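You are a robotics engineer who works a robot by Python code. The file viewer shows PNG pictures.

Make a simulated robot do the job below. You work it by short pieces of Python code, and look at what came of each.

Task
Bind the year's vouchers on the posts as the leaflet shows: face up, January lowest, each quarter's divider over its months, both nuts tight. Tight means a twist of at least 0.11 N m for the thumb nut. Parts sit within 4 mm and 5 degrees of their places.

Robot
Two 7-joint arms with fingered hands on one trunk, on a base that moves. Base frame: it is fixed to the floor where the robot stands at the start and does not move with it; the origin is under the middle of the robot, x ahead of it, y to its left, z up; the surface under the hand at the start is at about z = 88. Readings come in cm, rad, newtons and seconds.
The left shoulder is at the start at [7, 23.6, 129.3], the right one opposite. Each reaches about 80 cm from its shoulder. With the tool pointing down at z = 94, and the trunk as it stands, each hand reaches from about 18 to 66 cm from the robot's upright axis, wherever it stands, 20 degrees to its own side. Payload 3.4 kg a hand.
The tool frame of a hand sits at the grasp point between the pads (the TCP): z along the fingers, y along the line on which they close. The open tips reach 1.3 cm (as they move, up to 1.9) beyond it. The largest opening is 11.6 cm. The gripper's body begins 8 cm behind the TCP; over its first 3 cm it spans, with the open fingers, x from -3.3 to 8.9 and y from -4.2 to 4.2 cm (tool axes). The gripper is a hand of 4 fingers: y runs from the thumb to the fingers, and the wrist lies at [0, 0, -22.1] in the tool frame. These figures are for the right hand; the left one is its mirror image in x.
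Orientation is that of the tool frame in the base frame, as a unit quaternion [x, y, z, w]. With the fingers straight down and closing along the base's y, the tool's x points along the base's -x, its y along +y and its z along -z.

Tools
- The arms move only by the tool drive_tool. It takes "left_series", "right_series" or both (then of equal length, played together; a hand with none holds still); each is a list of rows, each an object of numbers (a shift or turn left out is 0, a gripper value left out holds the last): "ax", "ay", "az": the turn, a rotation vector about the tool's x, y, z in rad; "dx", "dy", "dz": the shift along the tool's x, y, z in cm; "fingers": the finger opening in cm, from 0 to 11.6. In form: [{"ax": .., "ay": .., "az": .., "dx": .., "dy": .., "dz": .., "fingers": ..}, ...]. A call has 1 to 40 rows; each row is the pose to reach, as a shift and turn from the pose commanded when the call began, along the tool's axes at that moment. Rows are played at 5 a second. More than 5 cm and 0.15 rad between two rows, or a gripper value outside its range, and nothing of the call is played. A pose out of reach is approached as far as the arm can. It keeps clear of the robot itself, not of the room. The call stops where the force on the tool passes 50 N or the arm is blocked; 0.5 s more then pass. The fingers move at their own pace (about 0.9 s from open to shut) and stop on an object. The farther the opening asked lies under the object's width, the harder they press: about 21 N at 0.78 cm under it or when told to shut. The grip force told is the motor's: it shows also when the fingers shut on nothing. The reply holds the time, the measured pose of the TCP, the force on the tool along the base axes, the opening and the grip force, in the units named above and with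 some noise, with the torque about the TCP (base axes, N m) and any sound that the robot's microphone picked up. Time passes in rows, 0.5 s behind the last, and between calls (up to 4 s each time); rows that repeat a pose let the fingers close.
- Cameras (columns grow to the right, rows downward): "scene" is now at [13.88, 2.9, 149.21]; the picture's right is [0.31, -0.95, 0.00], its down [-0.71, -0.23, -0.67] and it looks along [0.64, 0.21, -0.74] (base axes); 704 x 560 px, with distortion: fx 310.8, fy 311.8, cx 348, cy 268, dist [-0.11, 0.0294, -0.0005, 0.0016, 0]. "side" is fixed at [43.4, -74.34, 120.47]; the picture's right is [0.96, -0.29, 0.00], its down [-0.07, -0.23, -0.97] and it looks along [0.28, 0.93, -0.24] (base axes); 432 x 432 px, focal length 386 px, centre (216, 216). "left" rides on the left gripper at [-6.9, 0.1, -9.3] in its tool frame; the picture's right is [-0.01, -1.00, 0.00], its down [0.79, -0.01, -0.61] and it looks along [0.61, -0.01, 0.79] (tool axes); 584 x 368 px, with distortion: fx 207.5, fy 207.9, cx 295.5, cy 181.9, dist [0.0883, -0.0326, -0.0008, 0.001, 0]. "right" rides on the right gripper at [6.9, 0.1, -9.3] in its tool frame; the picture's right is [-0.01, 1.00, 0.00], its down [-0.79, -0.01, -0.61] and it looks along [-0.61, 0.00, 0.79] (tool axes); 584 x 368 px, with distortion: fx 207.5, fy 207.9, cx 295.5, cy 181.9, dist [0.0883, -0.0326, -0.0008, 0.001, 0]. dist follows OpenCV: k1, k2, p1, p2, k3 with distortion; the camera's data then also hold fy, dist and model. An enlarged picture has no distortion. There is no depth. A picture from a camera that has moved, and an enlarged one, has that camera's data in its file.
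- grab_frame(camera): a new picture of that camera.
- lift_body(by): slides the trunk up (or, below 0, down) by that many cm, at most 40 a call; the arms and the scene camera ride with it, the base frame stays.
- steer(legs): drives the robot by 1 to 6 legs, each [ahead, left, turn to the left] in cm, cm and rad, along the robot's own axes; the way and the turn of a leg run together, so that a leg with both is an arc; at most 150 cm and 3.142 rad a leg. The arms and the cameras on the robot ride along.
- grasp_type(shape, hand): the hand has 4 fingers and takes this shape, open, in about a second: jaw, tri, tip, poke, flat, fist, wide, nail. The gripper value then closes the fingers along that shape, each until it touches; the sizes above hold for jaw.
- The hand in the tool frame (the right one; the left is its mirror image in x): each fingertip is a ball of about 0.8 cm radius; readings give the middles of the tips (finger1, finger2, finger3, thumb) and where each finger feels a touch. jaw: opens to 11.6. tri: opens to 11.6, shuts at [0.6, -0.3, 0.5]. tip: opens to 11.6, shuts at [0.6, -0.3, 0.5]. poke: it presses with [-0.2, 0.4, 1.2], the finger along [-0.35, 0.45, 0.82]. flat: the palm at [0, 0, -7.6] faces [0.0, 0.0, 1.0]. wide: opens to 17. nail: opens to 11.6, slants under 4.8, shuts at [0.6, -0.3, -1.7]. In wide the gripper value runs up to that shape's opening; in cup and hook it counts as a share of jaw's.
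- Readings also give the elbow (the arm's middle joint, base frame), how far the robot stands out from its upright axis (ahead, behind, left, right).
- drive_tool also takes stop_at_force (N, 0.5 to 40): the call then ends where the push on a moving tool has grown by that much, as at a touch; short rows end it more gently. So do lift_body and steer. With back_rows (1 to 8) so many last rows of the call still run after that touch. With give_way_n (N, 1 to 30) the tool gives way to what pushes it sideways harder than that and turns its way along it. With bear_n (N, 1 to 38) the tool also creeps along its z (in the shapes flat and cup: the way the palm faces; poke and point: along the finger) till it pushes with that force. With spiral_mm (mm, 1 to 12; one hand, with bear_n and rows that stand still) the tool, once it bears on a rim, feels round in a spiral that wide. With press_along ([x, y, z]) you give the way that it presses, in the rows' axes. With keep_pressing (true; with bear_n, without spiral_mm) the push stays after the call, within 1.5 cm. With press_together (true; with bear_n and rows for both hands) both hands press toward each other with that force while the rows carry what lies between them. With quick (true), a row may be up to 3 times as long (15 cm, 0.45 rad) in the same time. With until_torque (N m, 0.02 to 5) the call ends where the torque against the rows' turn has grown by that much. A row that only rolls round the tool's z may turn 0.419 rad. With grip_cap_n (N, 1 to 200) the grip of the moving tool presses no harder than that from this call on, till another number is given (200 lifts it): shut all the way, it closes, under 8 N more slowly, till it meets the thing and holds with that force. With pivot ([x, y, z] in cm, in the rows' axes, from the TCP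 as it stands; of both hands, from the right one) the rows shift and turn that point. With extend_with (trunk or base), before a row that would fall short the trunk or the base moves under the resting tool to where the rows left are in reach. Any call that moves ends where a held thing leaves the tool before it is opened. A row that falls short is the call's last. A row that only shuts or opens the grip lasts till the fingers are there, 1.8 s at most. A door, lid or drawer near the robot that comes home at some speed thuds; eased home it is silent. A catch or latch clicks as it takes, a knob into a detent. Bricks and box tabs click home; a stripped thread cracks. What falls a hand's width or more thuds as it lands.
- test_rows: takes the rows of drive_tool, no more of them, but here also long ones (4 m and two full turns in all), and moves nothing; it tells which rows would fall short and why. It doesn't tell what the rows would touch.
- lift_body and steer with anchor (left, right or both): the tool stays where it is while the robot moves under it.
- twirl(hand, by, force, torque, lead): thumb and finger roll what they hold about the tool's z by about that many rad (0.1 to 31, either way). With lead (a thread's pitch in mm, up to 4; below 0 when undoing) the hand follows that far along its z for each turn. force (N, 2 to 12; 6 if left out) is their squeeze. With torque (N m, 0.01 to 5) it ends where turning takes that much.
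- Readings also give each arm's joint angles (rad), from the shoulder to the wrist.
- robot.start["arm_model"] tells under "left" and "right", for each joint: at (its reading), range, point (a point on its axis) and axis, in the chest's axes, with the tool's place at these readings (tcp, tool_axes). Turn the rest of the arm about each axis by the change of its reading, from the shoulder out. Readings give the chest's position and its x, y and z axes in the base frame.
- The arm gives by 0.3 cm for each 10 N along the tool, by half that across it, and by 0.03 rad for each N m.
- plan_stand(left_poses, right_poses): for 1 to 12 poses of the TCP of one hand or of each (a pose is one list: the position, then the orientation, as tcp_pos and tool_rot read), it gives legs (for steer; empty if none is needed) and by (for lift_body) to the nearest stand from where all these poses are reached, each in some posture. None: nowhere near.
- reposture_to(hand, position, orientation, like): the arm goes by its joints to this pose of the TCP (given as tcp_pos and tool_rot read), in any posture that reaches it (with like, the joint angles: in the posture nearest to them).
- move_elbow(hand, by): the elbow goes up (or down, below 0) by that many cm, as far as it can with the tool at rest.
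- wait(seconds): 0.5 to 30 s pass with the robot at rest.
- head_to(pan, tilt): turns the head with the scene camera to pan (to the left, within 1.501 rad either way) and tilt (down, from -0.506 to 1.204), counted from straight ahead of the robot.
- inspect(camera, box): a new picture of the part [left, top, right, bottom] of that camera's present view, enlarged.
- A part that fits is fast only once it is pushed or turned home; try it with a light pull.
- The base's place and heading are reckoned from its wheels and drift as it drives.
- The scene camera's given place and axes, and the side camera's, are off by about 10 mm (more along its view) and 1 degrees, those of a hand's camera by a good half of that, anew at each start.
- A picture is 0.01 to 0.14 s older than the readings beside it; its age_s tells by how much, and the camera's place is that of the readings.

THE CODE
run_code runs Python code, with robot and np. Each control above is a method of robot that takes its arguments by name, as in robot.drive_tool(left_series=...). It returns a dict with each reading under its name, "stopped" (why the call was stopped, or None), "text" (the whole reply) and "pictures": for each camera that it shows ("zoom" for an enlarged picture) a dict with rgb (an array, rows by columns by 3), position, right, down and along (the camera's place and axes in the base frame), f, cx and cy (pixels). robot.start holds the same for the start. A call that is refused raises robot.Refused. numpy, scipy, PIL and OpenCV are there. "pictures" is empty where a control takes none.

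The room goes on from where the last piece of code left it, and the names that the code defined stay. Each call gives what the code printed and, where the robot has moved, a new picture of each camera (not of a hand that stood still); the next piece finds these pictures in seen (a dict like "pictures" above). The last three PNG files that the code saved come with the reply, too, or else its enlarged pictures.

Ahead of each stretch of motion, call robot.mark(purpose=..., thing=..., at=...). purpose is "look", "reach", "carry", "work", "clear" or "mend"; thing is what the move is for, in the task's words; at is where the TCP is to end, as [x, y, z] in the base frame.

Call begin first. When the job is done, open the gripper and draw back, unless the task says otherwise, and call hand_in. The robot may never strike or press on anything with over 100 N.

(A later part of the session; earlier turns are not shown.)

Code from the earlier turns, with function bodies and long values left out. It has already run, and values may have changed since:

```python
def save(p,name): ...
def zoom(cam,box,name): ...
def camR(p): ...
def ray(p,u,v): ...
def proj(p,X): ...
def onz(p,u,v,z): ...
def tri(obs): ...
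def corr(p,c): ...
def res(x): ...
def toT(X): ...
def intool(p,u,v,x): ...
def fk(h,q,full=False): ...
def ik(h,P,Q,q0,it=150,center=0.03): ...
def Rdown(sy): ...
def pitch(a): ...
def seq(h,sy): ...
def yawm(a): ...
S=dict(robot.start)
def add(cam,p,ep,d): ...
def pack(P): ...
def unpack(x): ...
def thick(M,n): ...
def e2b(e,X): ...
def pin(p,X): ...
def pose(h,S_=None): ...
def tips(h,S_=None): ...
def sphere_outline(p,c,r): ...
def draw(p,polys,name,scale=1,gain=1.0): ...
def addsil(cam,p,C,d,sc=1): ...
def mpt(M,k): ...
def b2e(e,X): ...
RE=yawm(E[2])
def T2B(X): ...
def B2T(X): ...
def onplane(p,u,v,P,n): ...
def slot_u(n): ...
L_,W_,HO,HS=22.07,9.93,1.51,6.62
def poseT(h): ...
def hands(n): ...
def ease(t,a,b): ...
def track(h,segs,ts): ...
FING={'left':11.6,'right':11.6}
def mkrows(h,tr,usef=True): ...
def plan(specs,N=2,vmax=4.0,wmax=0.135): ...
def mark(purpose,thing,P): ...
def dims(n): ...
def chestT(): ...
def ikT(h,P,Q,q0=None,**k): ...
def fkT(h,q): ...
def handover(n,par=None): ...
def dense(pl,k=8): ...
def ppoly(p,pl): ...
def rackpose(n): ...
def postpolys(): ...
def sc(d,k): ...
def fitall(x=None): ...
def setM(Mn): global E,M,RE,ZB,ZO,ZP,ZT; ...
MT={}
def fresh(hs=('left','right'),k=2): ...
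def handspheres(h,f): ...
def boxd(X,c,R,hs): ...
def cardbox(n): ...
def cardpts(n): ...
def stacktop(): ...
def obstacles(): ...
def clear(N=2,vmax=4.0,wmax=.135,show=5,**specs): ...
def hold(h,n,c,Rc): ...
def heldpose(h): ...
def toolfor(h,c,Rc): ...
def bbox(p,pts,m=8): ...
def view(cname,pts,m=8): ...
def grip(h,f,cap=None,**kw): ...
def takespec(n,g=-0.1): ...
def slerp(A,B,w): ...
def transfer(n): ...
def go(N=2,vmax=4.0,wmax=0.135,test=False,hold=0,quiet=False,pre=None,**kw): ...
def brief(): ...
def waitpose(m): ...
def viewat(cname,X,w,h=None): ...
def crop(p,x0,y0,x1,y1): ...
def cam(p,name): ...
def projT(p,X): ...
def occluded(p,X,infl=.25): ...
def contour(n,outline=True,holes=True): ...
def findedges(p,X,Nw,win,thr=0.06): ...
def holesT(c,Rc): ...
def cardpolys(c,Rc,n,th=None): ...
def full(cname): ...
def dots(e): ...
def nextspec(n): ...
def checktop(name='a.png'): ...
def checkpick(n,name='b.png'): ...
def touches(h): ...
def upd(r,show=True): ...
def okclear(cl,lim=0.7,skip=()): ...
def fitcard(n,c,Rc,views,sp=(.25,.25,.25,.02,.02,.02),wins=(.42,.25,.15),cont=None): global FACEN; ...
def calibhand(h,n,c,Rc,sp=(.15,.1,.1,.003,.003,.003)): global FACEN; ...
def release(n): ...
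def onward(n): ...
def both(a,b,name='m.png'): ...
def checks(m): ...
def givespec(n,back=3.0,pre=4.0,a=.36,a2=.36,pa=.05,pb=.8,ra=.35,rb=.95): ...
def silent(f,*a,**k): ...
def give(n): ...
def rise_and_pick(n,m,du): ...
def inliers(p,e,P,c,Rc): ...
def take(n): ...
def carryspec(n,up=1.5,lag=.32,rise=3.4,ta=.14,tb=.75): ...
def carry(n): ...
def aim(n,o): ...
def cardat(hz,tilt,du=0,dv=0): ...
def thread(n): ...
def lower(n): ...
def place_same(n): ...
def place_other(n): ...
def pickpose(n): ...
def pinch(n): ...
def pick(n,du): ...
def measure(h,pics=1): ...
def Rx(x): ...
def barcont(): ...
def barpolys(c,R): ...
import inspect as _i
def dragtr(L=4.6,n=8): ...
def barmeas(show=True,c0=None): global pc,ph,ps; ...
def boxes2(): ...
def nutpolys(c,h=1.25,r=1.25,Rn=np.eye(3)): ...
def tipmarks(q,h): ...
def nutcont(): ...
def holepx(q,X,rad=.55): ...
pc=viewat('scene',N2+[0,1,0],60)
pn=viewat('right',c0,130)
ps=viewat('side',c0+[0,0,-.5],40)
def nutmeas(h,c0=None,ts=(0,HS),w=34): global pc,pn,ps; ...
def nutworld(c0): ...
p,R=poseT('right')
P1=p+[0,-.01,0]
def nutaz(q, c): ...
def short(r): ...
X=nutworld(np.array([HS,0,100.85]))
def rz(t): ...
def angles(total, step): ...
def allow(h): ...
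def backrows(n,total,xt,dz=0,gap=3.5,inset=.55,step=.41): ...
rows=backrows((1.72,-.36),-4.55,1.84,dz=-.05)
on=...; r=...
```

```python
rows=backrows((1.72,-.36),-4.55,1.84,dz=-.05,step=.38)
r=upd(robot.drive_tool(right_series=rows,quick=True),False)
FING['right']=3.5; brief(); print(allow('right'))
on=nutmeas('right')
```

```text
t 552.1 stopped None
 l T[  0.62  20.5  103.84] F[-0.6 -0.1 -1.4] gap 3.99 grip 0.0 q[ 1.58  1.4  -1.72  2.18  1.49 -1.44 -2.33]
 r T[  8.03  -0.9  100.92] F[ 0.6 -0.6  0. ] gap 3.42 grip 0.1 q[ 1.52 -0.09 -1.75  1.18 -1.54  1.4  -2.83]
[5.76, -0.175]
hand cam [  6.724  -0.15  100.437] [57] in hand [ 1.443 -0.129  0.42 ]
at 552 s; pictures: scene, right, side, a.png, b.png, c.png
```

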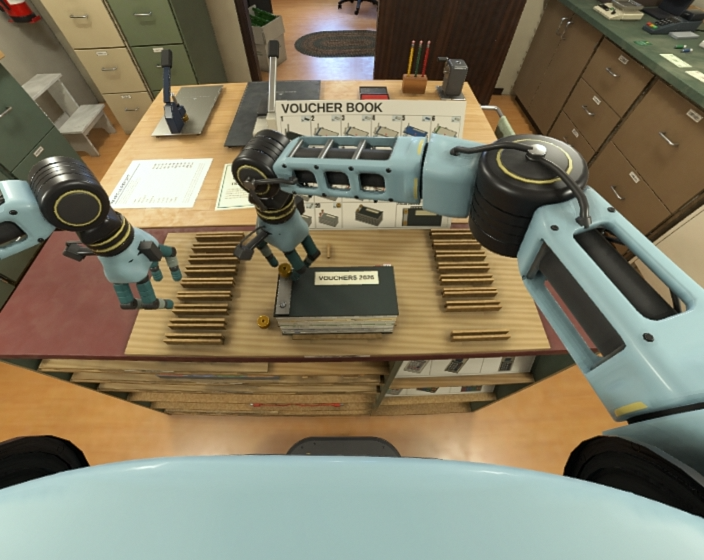

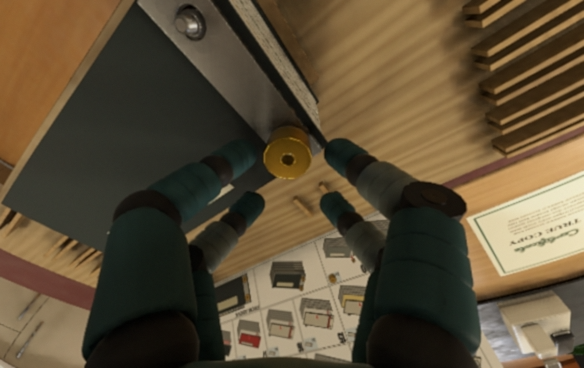

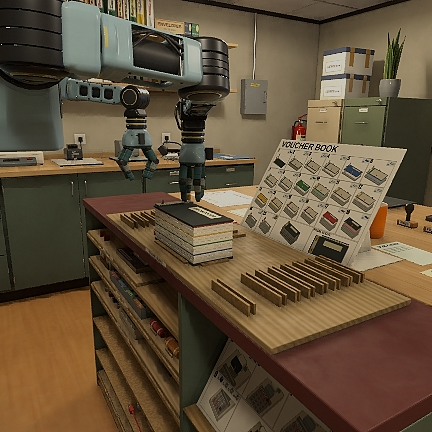

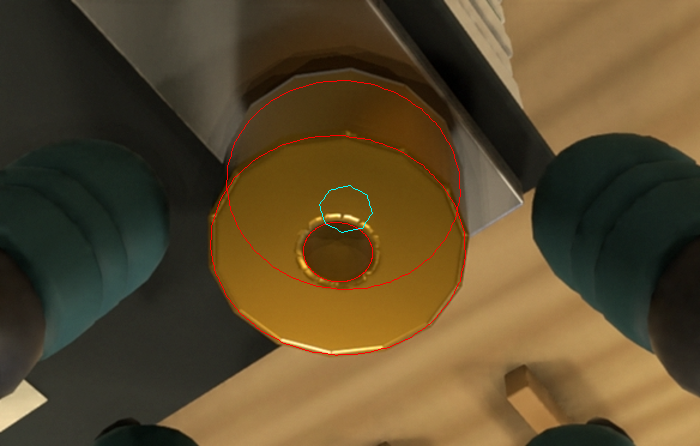

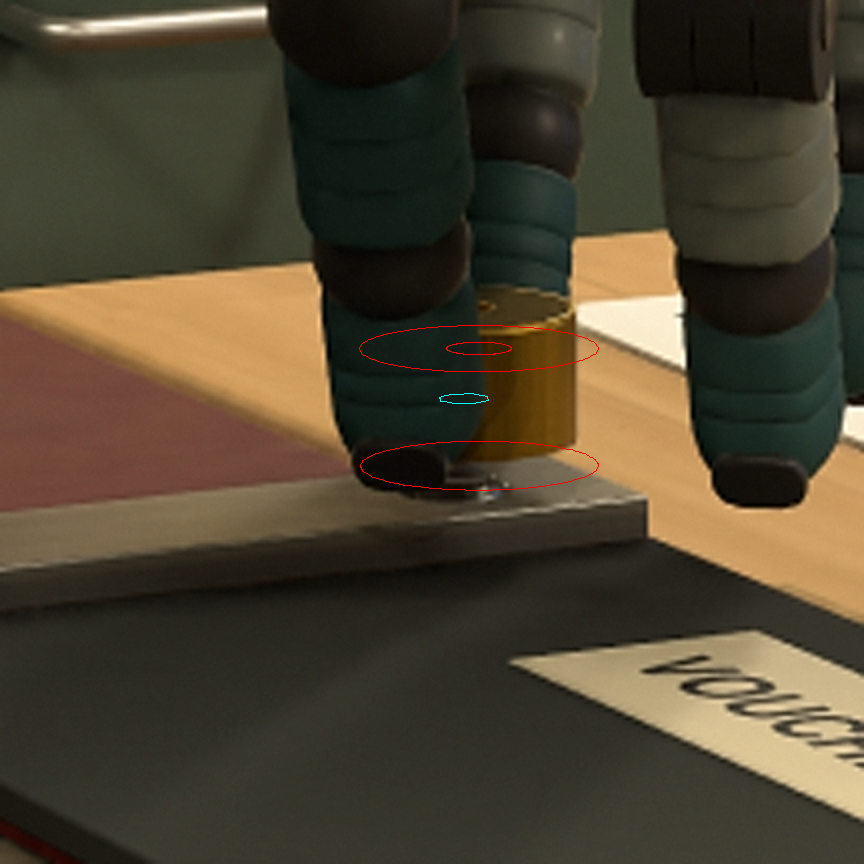

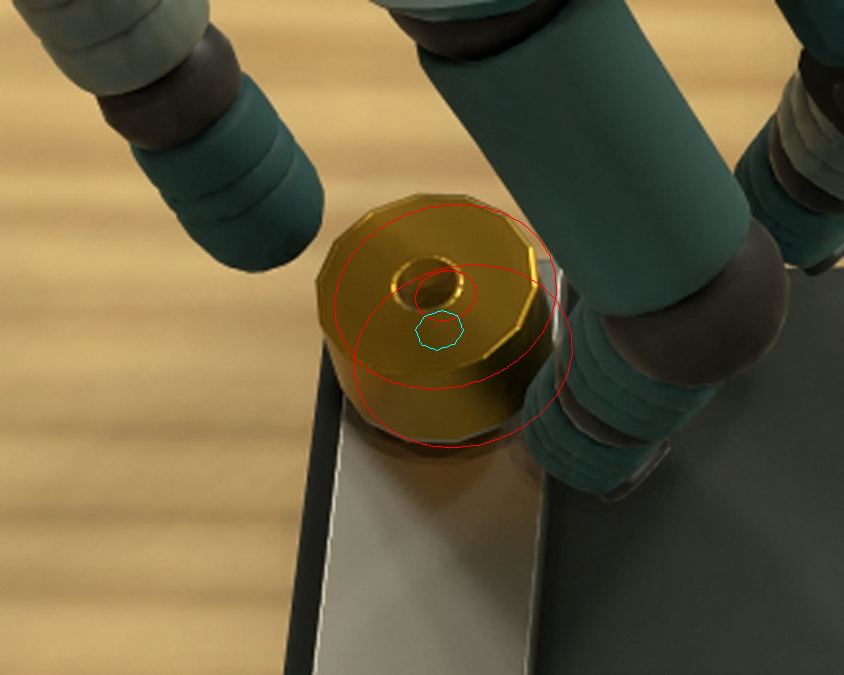

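```python
def nutin(h,ztop,x0=1.9,show=False,U=HS):
    global pn
    fresh((h,),k=3); p,R=poseT(h); c0=p+R@np.array([x0,0,0]); c0[2]=ztop
    pn=viewat(h,c0,130)
    Rc=camR(pn)  # picture's own pose: use it for a noise-free relative measure
    o=fitcard('nut',c0,np.eye(3),[pn],sp=(.4,.4,.001,.001,.001,.001),wins=(.45,.3,.15,.08),cont=nutcont())
    n=(o[0]-p)@R
    if show: draw(pn,[(ppoly(pn,pl),'red') for pl in nutpolys(o[0])[:2]],'a.png',1,1.4)
    return n,o[0],p
for i in range(3): print(nutin('right',100.87,1.6,True))
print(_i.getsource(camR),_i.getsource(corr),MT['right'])
```

```text
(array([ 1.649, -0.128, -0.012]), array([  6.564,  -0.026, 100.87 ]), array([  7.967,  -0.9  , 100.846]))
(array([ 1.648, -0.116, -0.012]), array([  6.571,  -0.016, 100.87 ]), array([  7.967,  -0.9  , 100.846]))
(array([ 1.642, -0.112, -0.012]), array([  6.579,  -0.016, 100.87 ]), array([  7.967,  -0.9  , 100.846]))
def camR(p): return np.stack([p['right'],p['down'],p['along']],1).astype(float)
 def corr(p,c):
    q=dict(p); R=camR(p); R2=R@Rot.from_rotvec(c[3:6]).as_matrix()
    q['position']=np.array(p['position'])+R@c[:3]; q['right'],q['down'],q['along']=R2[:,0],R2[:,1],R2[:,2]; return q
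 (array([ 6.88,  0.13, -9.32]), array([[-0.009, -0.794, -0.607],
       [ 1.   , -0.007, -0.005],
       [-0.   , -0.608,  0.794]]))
at 552 s; pictures: a.png
```

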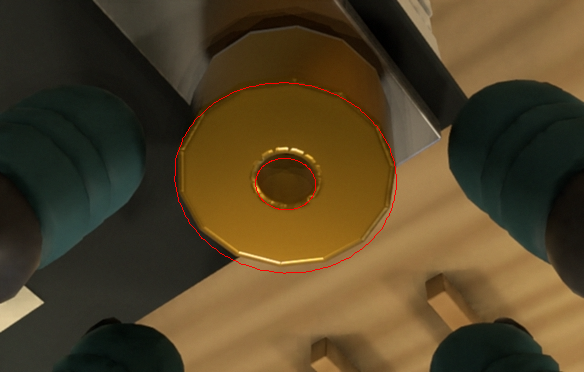

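```python
def nutcont(r=1.195):
    t=np.linspace(0,2*np.pi,42,endpoint=False); e=np.c_[np.cos(t),np.sin(t),0*t]; t2=np.linspace(0,2*np.pi,16,endpoint=False); e2=np.c_[np.cos(t2),np.sin(t2),0*t2]
    return np.r_[e*r,e2*.34],np.r_[e,-e2],np.r_[np.zeros(42,int),np.ones(16,int)]
d=dict(dx=-.22,dy=-.12,dz=-.08)
mark('work','thumb nut',poseT('right')[0])
r=upd(robot.drive_tool(right_series=[dict(d,fingers=3.0),dict(d,fingers=0)],grip_cap_n=8),False); FING['right']=0; brief(); print(np.round(S['right_fingertips'],2))
def turn(h,total,step,piv,pitch=0,**kw):
    rows=[dict(az=round(float(t),4),dz=round(float(pitch*t/2/np.pi),4)) for t in angles(total,step)]
    return upd(robot.drive_tool(**{h+'_series':rows},pivot=piv,**kw),False)
try: r=turn('right',5.6,.3,[1.93,0,0],bear_n=1.5,until_torque=.2); print('fast rows ok')
except robot.Refused as ex:
    print('refused',ex); r=turn('right',5.5,.149,[1.93,0,0],bear_n=1.5,until_torque=.2)
brief(); print(allow('right'),S['right_wrist_torque'],np.round(S['right_fingertips'],2))
on=nutmeas('right',np.array([HS,0,100.75])); X=nutworld(np.array([HS,0,100.75]))
```

```text
t 553.4 stopped None
 l T[  0.63  20.51 103.83] F[0.  0.6 0.3] gap 3.99 grip 0.1 q[ 1.58  1.4  -1.72  2.18  1.49 -1.44 -2.33]
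 r T[  8.24  -1.15 101.12] F[ 0.1 -0.2  0. ] gap 1.79 grip 0.0 q[ 1.52 -0.08 -1.75  1.18 -1.54  1.4  -2.83]
[[ 1.92  1.98  0.58]
 [-1.86  0.98  0.47]
 [-1.9  -0.83  0.5 ]
 [ 1.73 -2.06  0.52]]
refused row 2 steps farther than a row can; nothing moved
t 561.6 stopped None
 l T[  0.66  20.6  103.85] F[0.9 0.5 0.2] gap 3.99 grip 0.0 q[ 1.58  1.4  -1.72  2.18  1.49 -1.44 -2.33]
 r T[  8.46   0.17 100.59] F[-1.4  0.5  1.5] gap 1.32 grip 7.8 q[ 1.52 -0.14 -1.76  1.09 -1.52  1.38  2.65]
 right_touch: [[1.75, 1.23, 0.38], -, -, [1.8, -1.18, 0.44]]
[0.349, -5.585] [-0.01, 0.02, 0.01] [[ 1.91  1.84  0.42]
 [-1.95  0.62  0.49]
 [-1.86 -0.49  0.44]
 [ 1.76 -1.79  0.41]]
hand cam [  6.679   0.073 100.766] [44] in hand [ 1.856  0.051 -0.143]
world [  6.612   0.008 100.778] [11, 3] 0.007
at 562 s; pictures: scene, right, side, a.png, b.png, c.png
```

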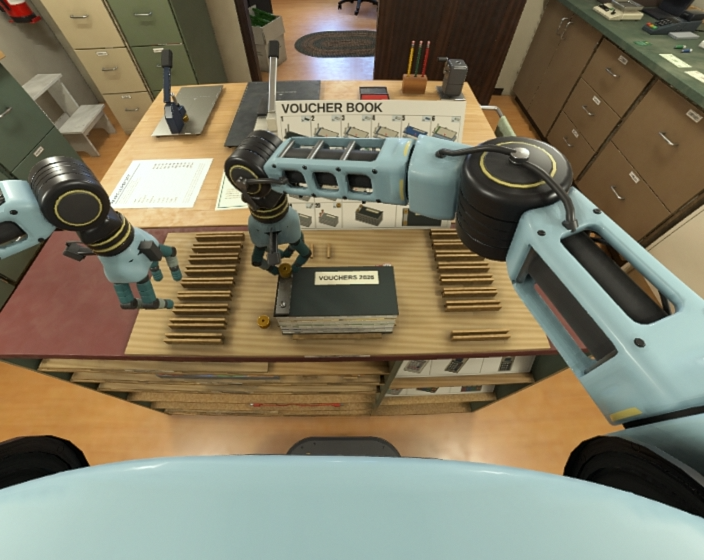

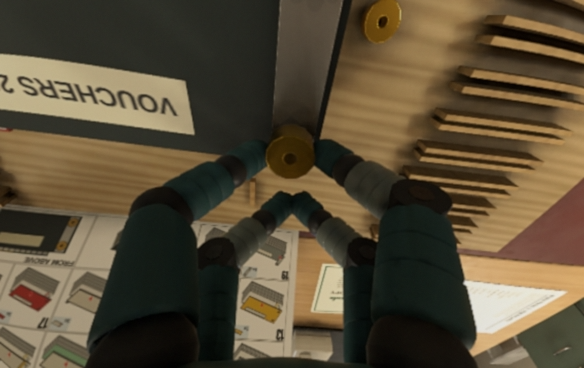

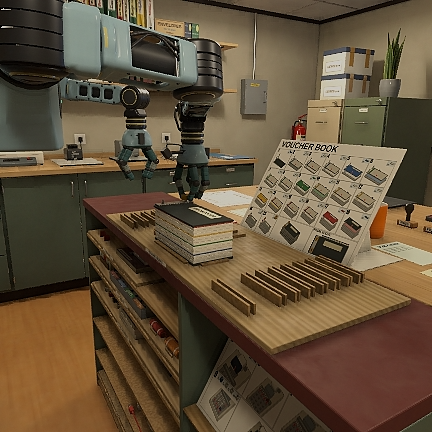

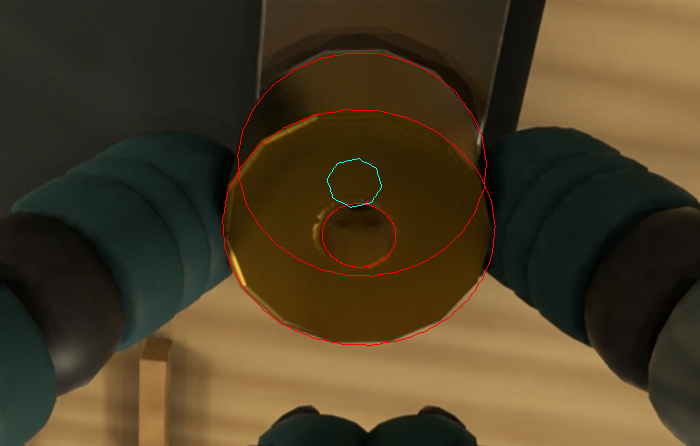

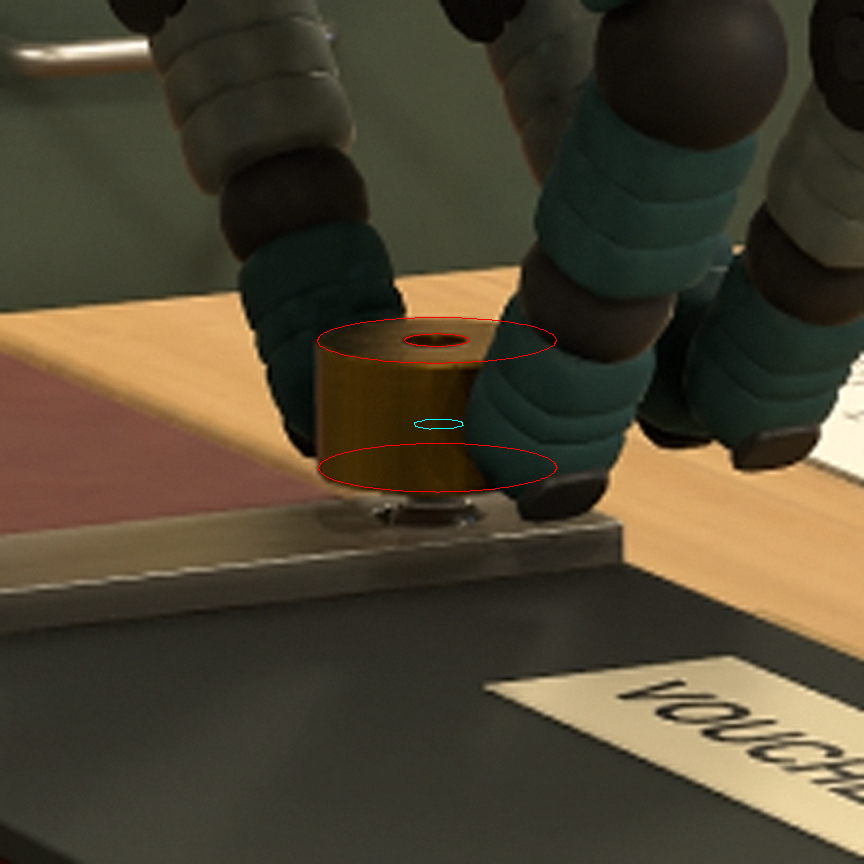

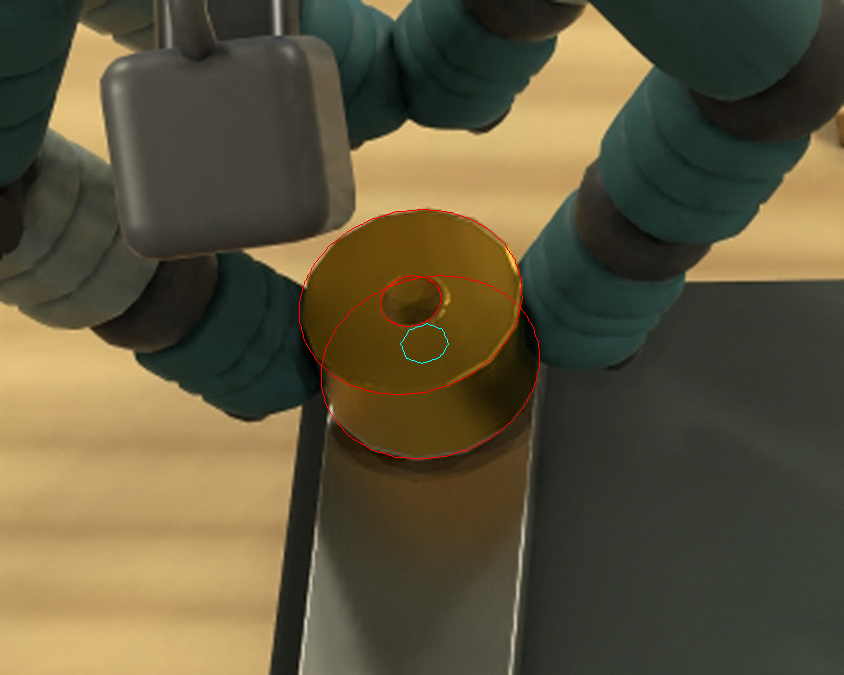

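```python
def backrows(n,total,xt,dz=0,gap=3.5,inset=.55,step=.38,gend=3.1):
    n=np.array(n[:2],float); rows=[dict(fingers=gap)]; th=angles(total,step); K=len(th)
    for i,t in enumerate(th):
        s=(i+1)/K; w=ease(s,0,.25)*(1-ease(s,.7,1)); x=(n[0]+(xt-n[0])*ease(s,0,.5))*(1-inset*w)
        d=n-rz(t)@np.array([x,n[1]*(1-ease(s,0,.3))]); rows.append(dict(dx=d[0],dy=d[1],dz=dz*ease(s,0,.3),az=t,fingers=gap if i<K-2 else gend))
    return [{k:round(float(v),4) for k,v in r.items()} for r in rows]
def nutz(U,z0):
    global ps,pc
    c0=np.array([U,0,z0]); ps=viewat('side',c0+[0,0,-1.0],34); pc=viewat('scene',c0+[0,0,-1],45)
    o=fitcard('nut',c0,np.eye(3),[ps,pc],sp=(.02,.02,.15,.001,.001,.001),wins=(.2,.12,.08),cont=nutcont(1.22))
    draw(ps,[(ppoly(ps,pl),'red') for pl in nutpolys(o[0],1.36)],'b.png',2,1.3)
    return o[0][2],o[3]
def wback(h,ztop,total,ztool,xs=1,**kw):
    n,_,p=nutin(h,ztop,1.9*xs); print(' held at',np.round(n,2))
    r=upd(robot.drive_tool(**{h+'_series':backrows(n,-total,1.92*xs,dz=n[2]-ztool,**kw)},quick=True),False); FING[h]=3.1
    n,_,p=nutin(h,ztop,1.9*xs); print(' back: t %.1f stopped %s nut'%(S['t'],S['stopped']),np.round(n,2),'F',np.round(S[h+'_ft_force'],1),'allow',allow(h),'touch',touches(h)); return n
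def wturn(h,n,total,step=.3,tq=.12,xs=1,cap=8,pitch=.1):
    sh=np.array([n[0]-1.92*xs,n[1]]); rows=[]
    if np.abs(sh).max()>.15: rows=[dict(dx=sh[0],dy=sh[1],fingers=2.9)]+[dict(dx=sh[0],dy=sh[1],fingers=0)]*4; piv=[1.92*xs,0,0]
    else: rows=[dict(fingers=0)]; sh=np.zeros(2); piv=[n[0],n[1],0]
    rows+=[dict(dx=sh[0],dy=sh[1],az=t,dz=pitch*t/2/np.pi,fingers=0) for t in angles(total,step)]
    rows=[{k:round(float(v),4) for k,v in r.items()} for r in rows]
    kw=dict(quick=True) if step>.15 else {}
    r=upd(robot.drive_tool(**{h+'_series':rows},pivot=[round(float(x),3) for x in piv],until_torque=tq,grip_cap_n=cap,**kw),False); FING[h]=0
    print(' turn: t %.1f stopped %s'%(S['t'],S['stopped']),'F',np.round(S[h+'_ft_force'],1),'tq',S[h+'_wrist_torque'],'grip',S[h+'_finger_force'],'j7',S[h+'_joint angles'][6],'touch',S.get(h+'_touch'),[l for l in S['text'].split('\n') if 'sound' in l or 'heard' in l]); return r
ZN=100.78
mark('work','thumb nut',poseT('right')[0])
n=wback('right',ZN,5.5,.13)
assert abs(n[0]-1.9)<.45 and abs(n[1])<.4 and not S['stopped']
r=wturn('right',n,min(5.65,allow('right')[0]-.1))
print(nutz(HS,ZN-.09))
```

```text
held at [ 1.85  0.03 -0.16]
 back: t 566.3 stopped None nut [ 1.84 -0.09  0.02] F [-0.5  1.  -0.1] allow [5.76, -0.175] touch 0
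 turn: t 571.8 stopped None F [1.2 0.8 0.1] tq [0.01, -0.03, 0.03] grip 7.3 j7 2.801 touch [[2.12, 1.21, 0.51], None, None, [1.98, -1.3, 0.39]] []
(np.float64(100.71491779029004), [10, 16])
at 572 s; pictures: scene, right, side, b.png
```

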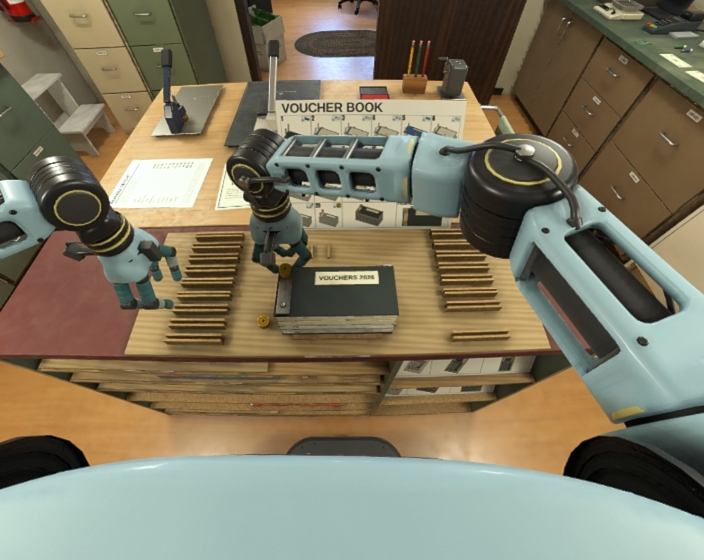

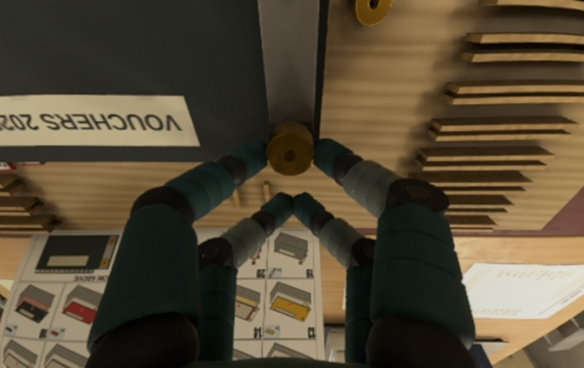

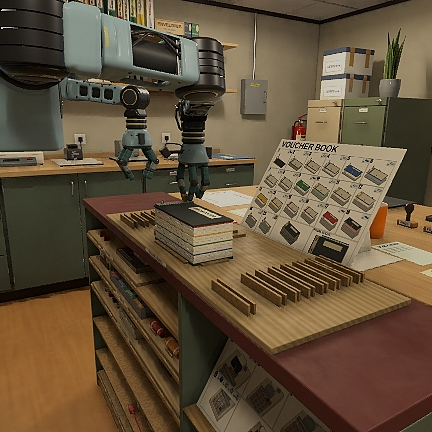

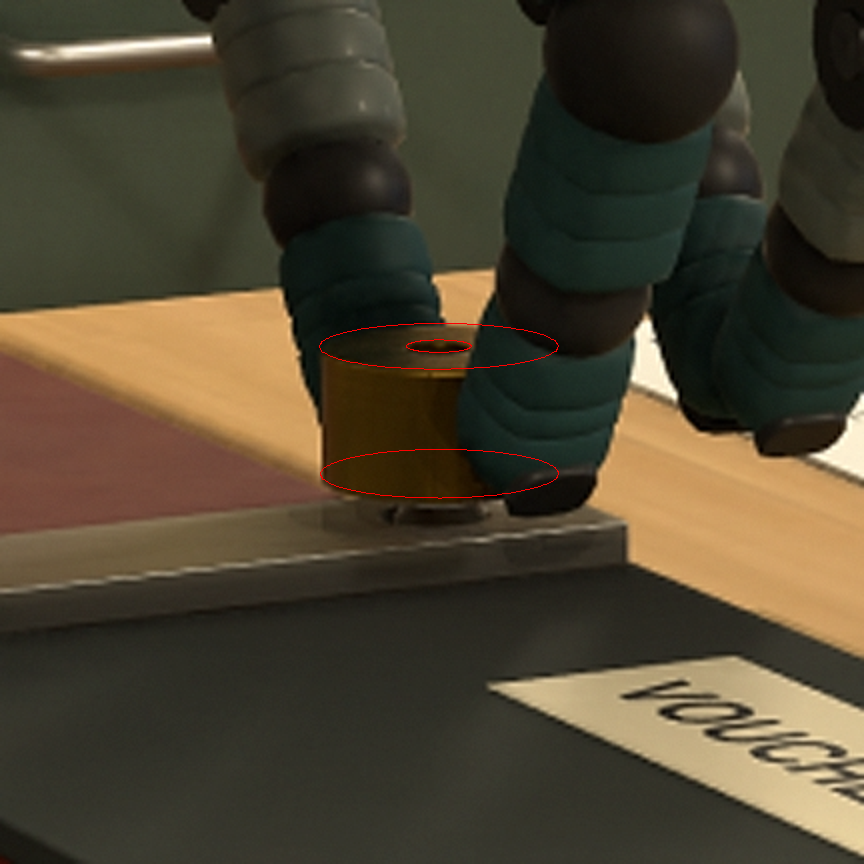

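```python
ZN=100.68
for k in range(3):
    n=wback('right',ZN,5.6,.15)
    if not(abs(n[0]-1.9)<.45 and abs(n[1])<.4 and not S['stopped']): break
    tot=min(5.65,allow('right')[0]-.1); r=wturn('right',n,tot)
    if S['stopped']: break
    ZN-=.1*tot/2/np.pi; print(round(ZN,2),nutz(HS,ZN))
```

```text
held at [1.85 0.01 0.11]
 back: t 576.7 stopped None nut [1.8  0.04 0.25] F [-0.3 -0.1 -1. ] allow [5.76, -0.175] touch 0
 turn: t 582.0 stopped None F [-1.8  0.6 -0.3] tq [0.0, -0.01, -0.02] grip 8.1 j7 2.85 touch [[1.83, 1.16, 0.4], None, None, [1.85, -1.33, 0.42]] []
100.59 (np.float64(100.68197747327187), [11, 23])
 held at [ 1.82 -0.01  0.11]
 back: t 586.8 stopped None nut [1.92 0.05 0.36] F [-0.3 -0.1  0.1] allow [5.76, -0.175] touch 0
 turn: t 591.9 stopped None F [-3.4  0.1 -0.1] tq [0.0, -0.05, 0.01] grip 8.1 j7 2.904 touch [[1.9, 1.32, 0.52], None, None, [1.8, -1.13, 0.4]] []
100.5 (np.float64(100.65903071462239), [10, 27])
 held at [1.88 0.13 0.18]
 back: t 596.9 stopped None nut [ 1.95 -0.16  0.18] F [ 0.2 -0.9  0.5] allow [5.585, -0.175] touch 0
 turn: t 602.9 stopped None F [1.7 0.3 1.3] tq [-0.02, 0.03, 0.02] grip 6.9 j7 2.784 touch [[2.0, 1.24, 0.34], None, None, [1.99, -1.09, 0.38]] []
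100.41 (np.float64(100.51176135326222), [11, 10])
at 603 s; pictures: scene, side, b.png
```

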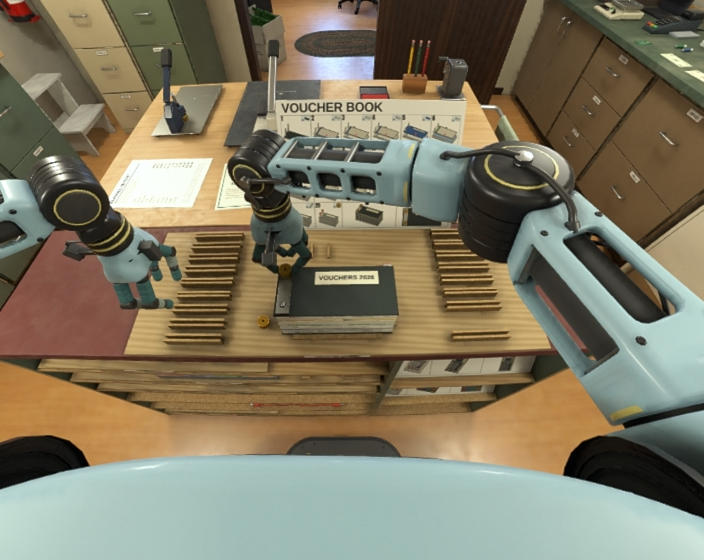

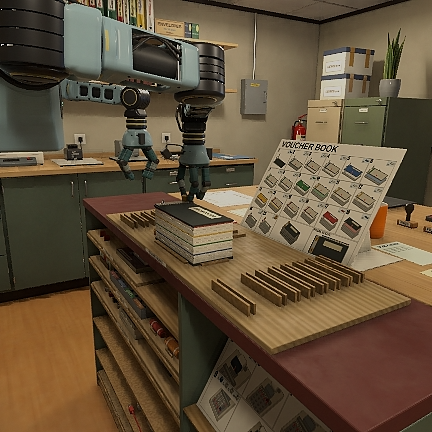

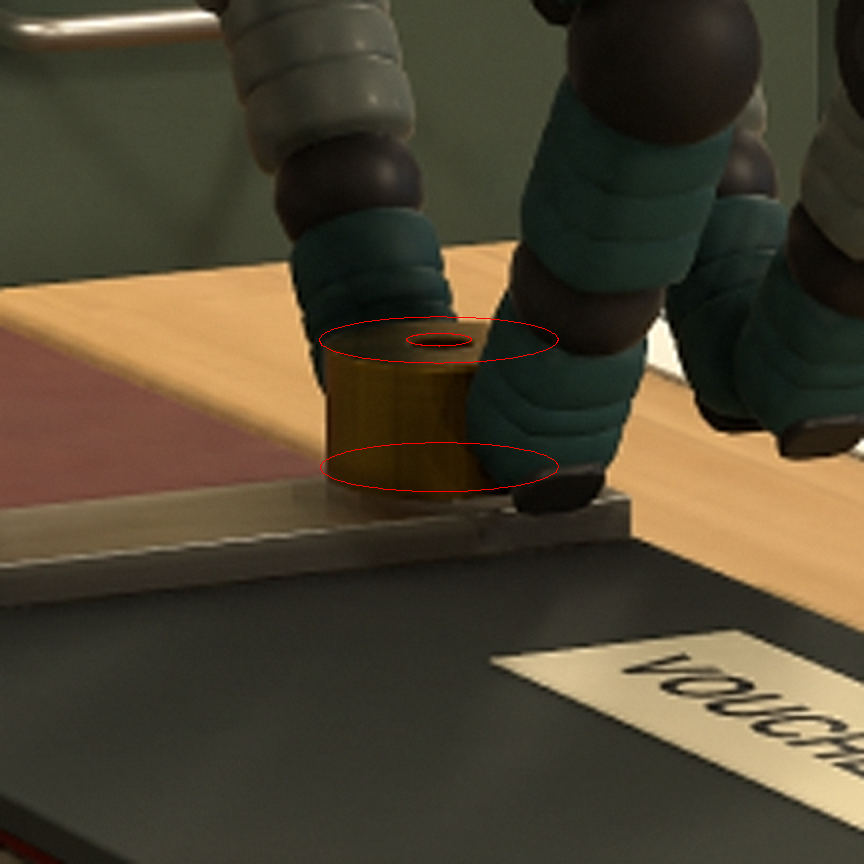

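```python
ZN=100.47
def wback(h,ztop,total,dz,xs=1,**kw):
    n,_,p=nutin(h,ztop,1.9*xs); print(' held at',np.round(n,2))
    r=upd(robot.drive_tool(**{h+'_series':backrows(n,-total,1.92*xs,dz=dz,**kw)},quick=True),False); FING[h]=3.1
    n,_,p=nutin(h,ztop,1.9*xs); print(' back: t %.1f stopped %s nut'%(S['t'],S['stopped']),np.round(n,2),'F',np.round(S[h+'_ft_force'],1),'allow',allow(h),'touch',touches(h)); return n
n=wback('right',ZN,5.6,-.2); nutz(HS,ZN); import shutil; shutil.copy('b.png','a.png')
assert abs(n[0]-1.9)<.45 and abs(n[1])<.4 and not S['stopped']
tot=min(5.65,allow('right')[0]-.1); r=wturn('right',n,tot,pitch=.09,tq=.11)
ZN-=.09*tot/2/np.pi; print(round(ZN,2),nutz(HS,ZN))
```

```text
held at [1.97 0.1  0.13]
 back: t 607.8 stopped None nut [ 1.78 -0.07  0.36] F [-0.4  0.   0.8] allow [5.76, -0.175] touch 0
 turn: t 613.0 stopped None F [-0.9  2.6 -0.4] tq [0.01, 0.04, 0.04] grip 7.4 j7 2.834 touch [[1.84, 1.19, 0.53], None, None, [1.95, -1.21, 0.38]] []
100.39 (np.float64(100.4470415885031), [10, 26])
at 613 s; pictures: scene, side, a.png, b.png
```

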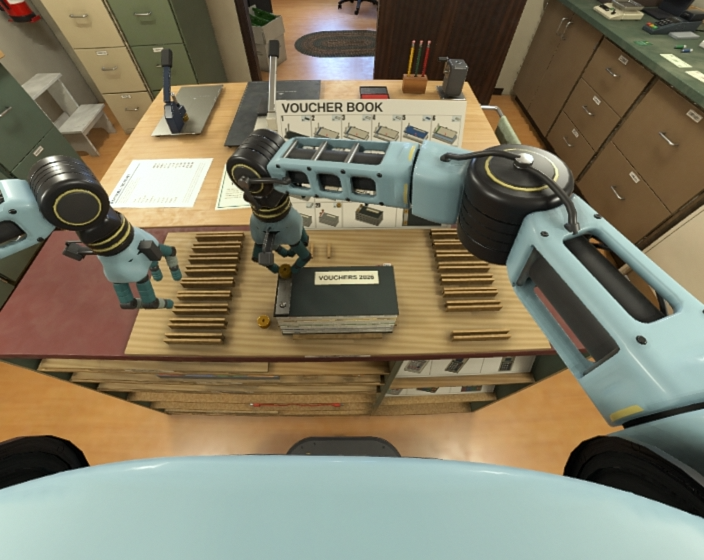

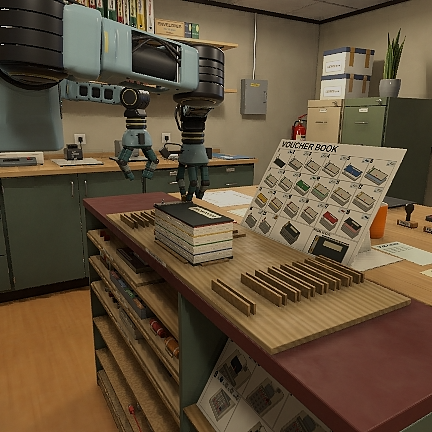

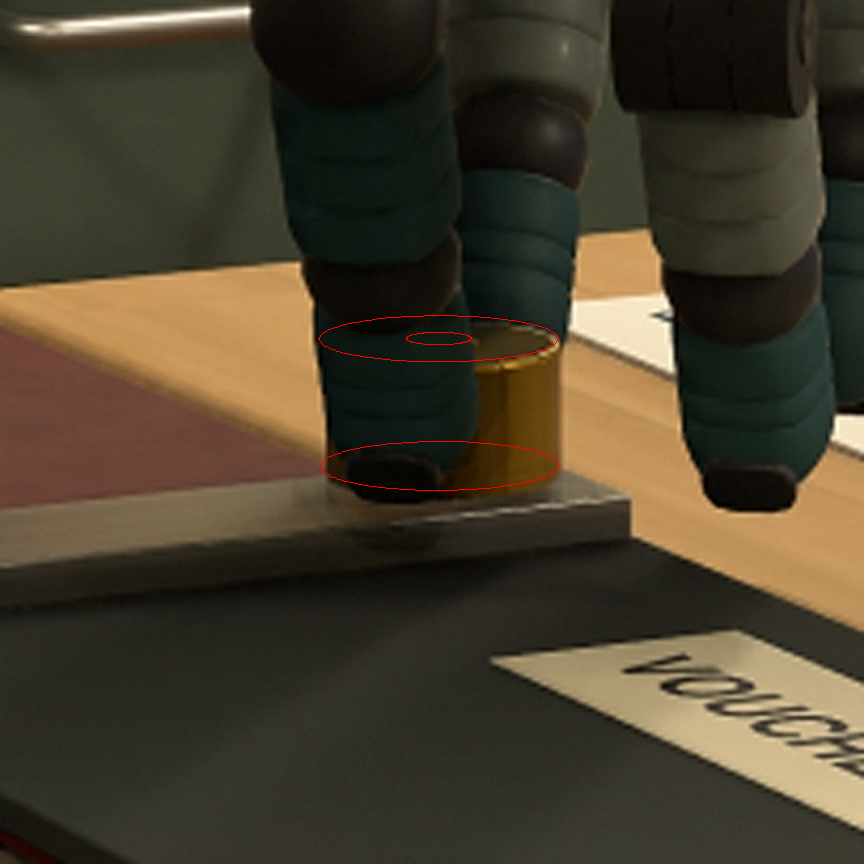

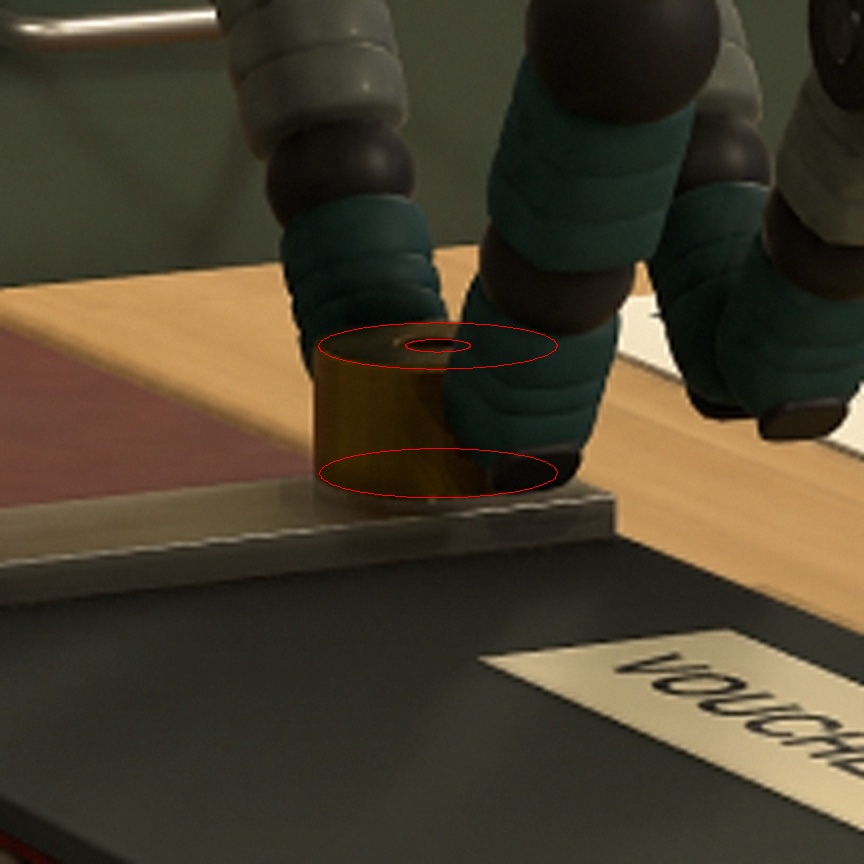

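```python
def nuttq(h,piv,k=2):
    T_=[];F_=[]
    for i in range(k):
        r=upd(robot.wait(seconds=.5),False); p,R=pose(h); rr=R@np.array([piv[0],piv[1],.4])/100
        F=np.array(S[h+'_mean force']); T_.append(np.array(S[h+'_wrist_torque'])-np.cross(rr,F)); F_.append(F)
    print('  torque about post',np.round([t[2] for t in T_],3),'F',np.round(np.mean(F_,0)@RE,1)); return np.mean([t[2] for t in T_])
nuttq('right',(1.88,0),3)
ims=[]
for i in range(6): q=viewat('side',np.array([HS,0,99.4]),24); ims.append(np.asarray(q['rgb']).astype(float))
q=dict(q); q['rgb']=np.clip((np.mean(ims,0)/255)**.6*300,0,255); draw(q,[],'a.png',2,1)
pn=viewat('right',np.array([HS,0,100.0]),130); draw(pn,[],'b.png',1.3,2)
```

```text
torque about post [0.104 0.139 0.125] F [-0.5  2.7  0. ]
at 614 s; pictures: scene, side, a.png, b.png
```

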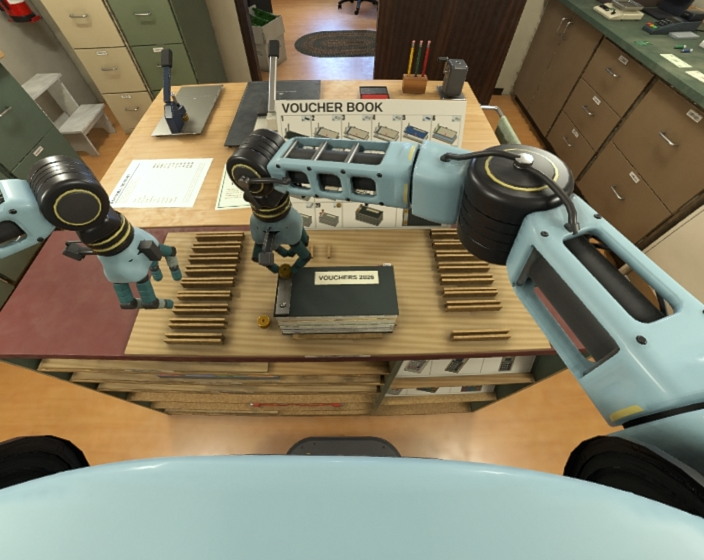

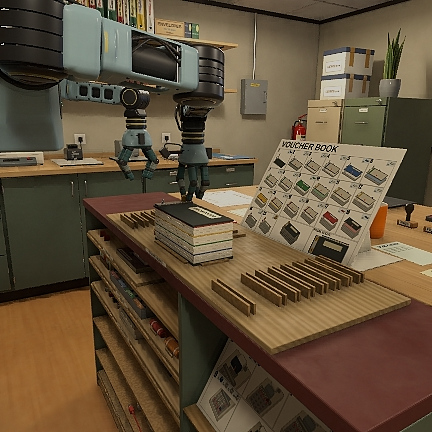

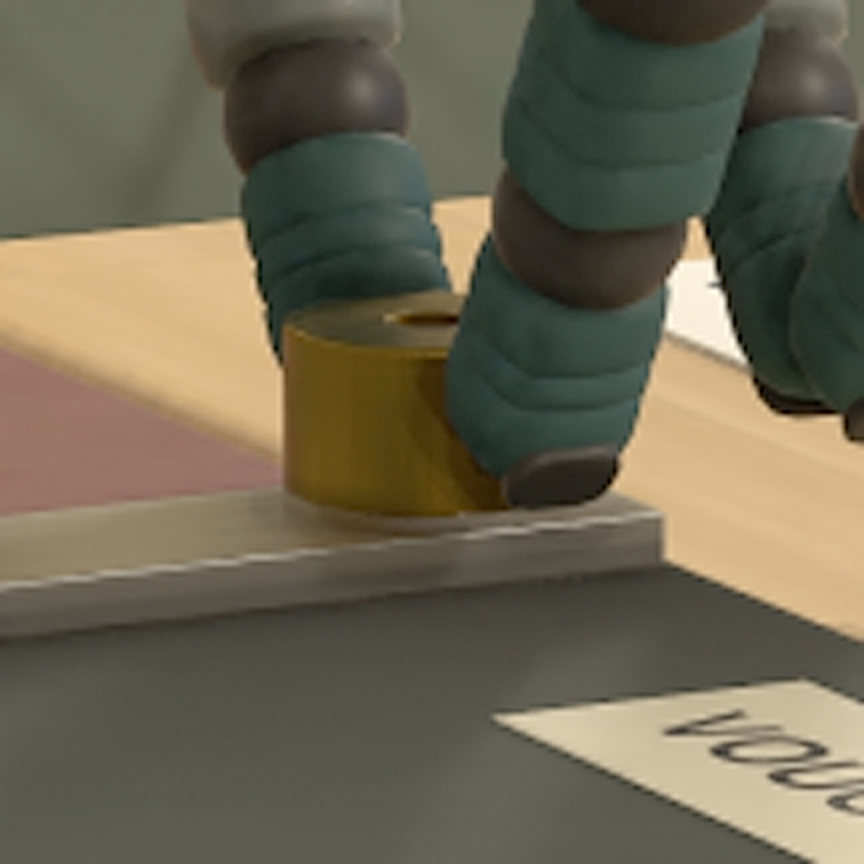

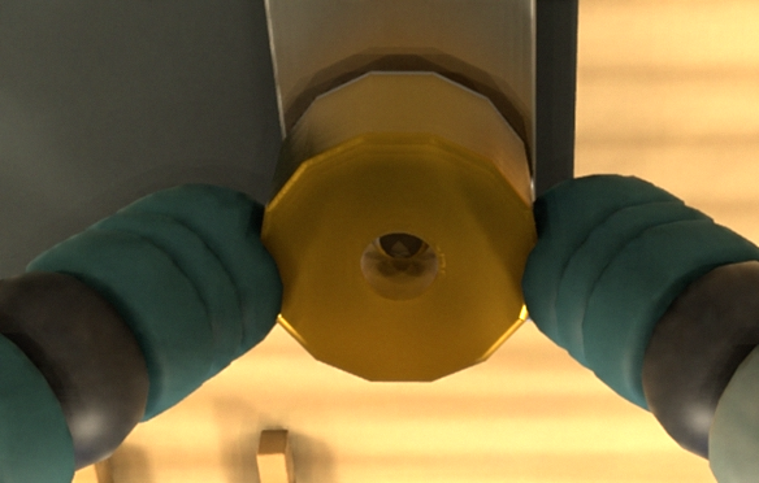

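```python
print(allow('right'))
pn0=viewat('right',np.array([HS,0,100.0]),130)
rows=[dict(fingers=0)]*3+[dict(az=a,fingers=0) for a in (.04,.08,.12,.16,.16)]
r=upd(robot.drive_tool(right_series=rows,pivot=[1.88,0,0],grip_cap_n=14,until_torque=.14),False); brief(); print(allow('right'),np.round(S['right_fingertips'],2))
nuttq('right',(1.88,0),3)
pn=viewat('right',np.array([HS,0,100.0]),130); draw(pn0,[],'a.png',1.1,2); draw(pn,[],'b.png',1.1,2); both('a.png','b.png')
```

```text
[0.175, -5.76]
t 616.3 stopped None
 l T[  0.67  20.55 103.78] F[-0.5 -0.6 -0.2] gap 3.99 grip 0.0 q[ 1.59  1.4  -1.73  2.19  1.49 -1.45 -2.33]
 r T[  8.64  -0.31 100.63] F[3.6 1.8 0. ] gap 1.44 grip 14.0 q[ 1.49 -0.11 -1.71  1.14 -1.6   1.42  3.01]
 right_touch: [[1.96, 1.2, 0.44], -, -, [1.97, -1.23, 0.39]]
[0.0, -5.934] [[ 1.95  1.6   0.41]
 [-1.91  0.45  0.33]
 [-1.85 -0.56  0.46]
 [ 1.82 -1.7   0.44]]
  torque about post [0.083 0.072 0.082] F [ 4.7  1.9 -0.1]
at 618 s; pictures: scene, right, side, m.png
```

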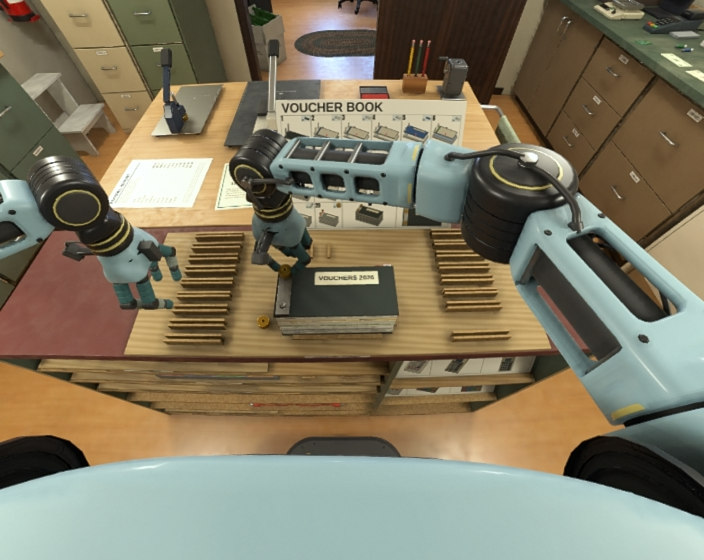

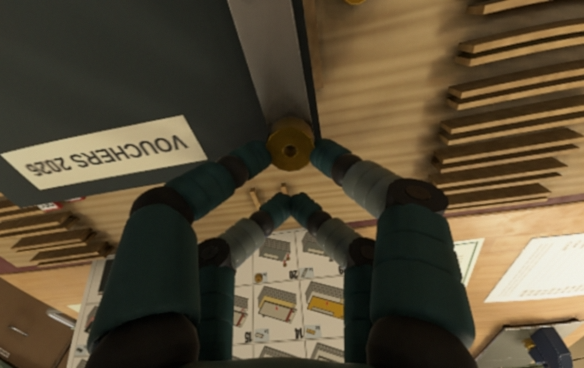

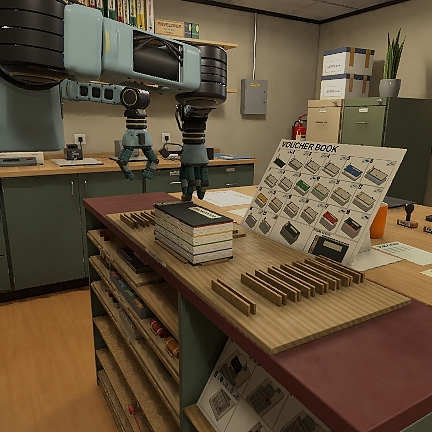

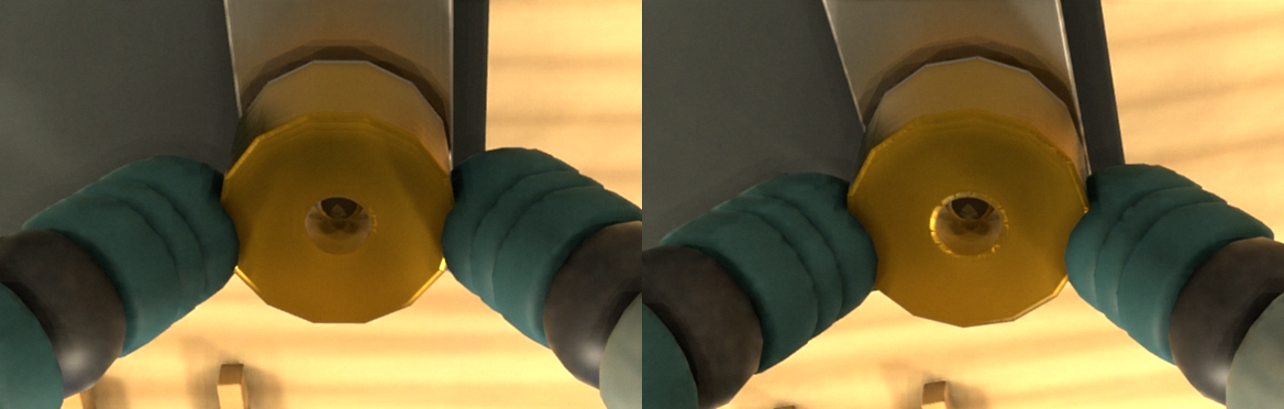

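```python
ZN=100.43
n=wback('right',ZN,1.9,.06,inset=0,step=.3)
nutz(HS,ZN); draw(pn,[],'a.png',1.1,1.6); draw(pc,[(ppoly(pc,pl),'cyan') for pl in postpolys()[:2]],'c.png',1,1.3)
print(S['right_wrist_torque'],np.round(S['right_fingertips'],2))
```

```text
held at [ 2.17 -0.    0.1 ]
 back: t 621.3 stopped None nut [ 1.76 -0.23  0.33] F [-0.5  0.3  0.8] allow [1.745, -4.014] touch 0
[-0.01, -0.01, -0.02] [[ 1.87  2.27  0.31]
 [-1.89  2.31  0.38]
 [-1.88 -2.32  0.39]
 [ 1.81 -2.28  0.37]]
at 621 s; pictures: scene, right, side, b.png, a.png, c.png
```

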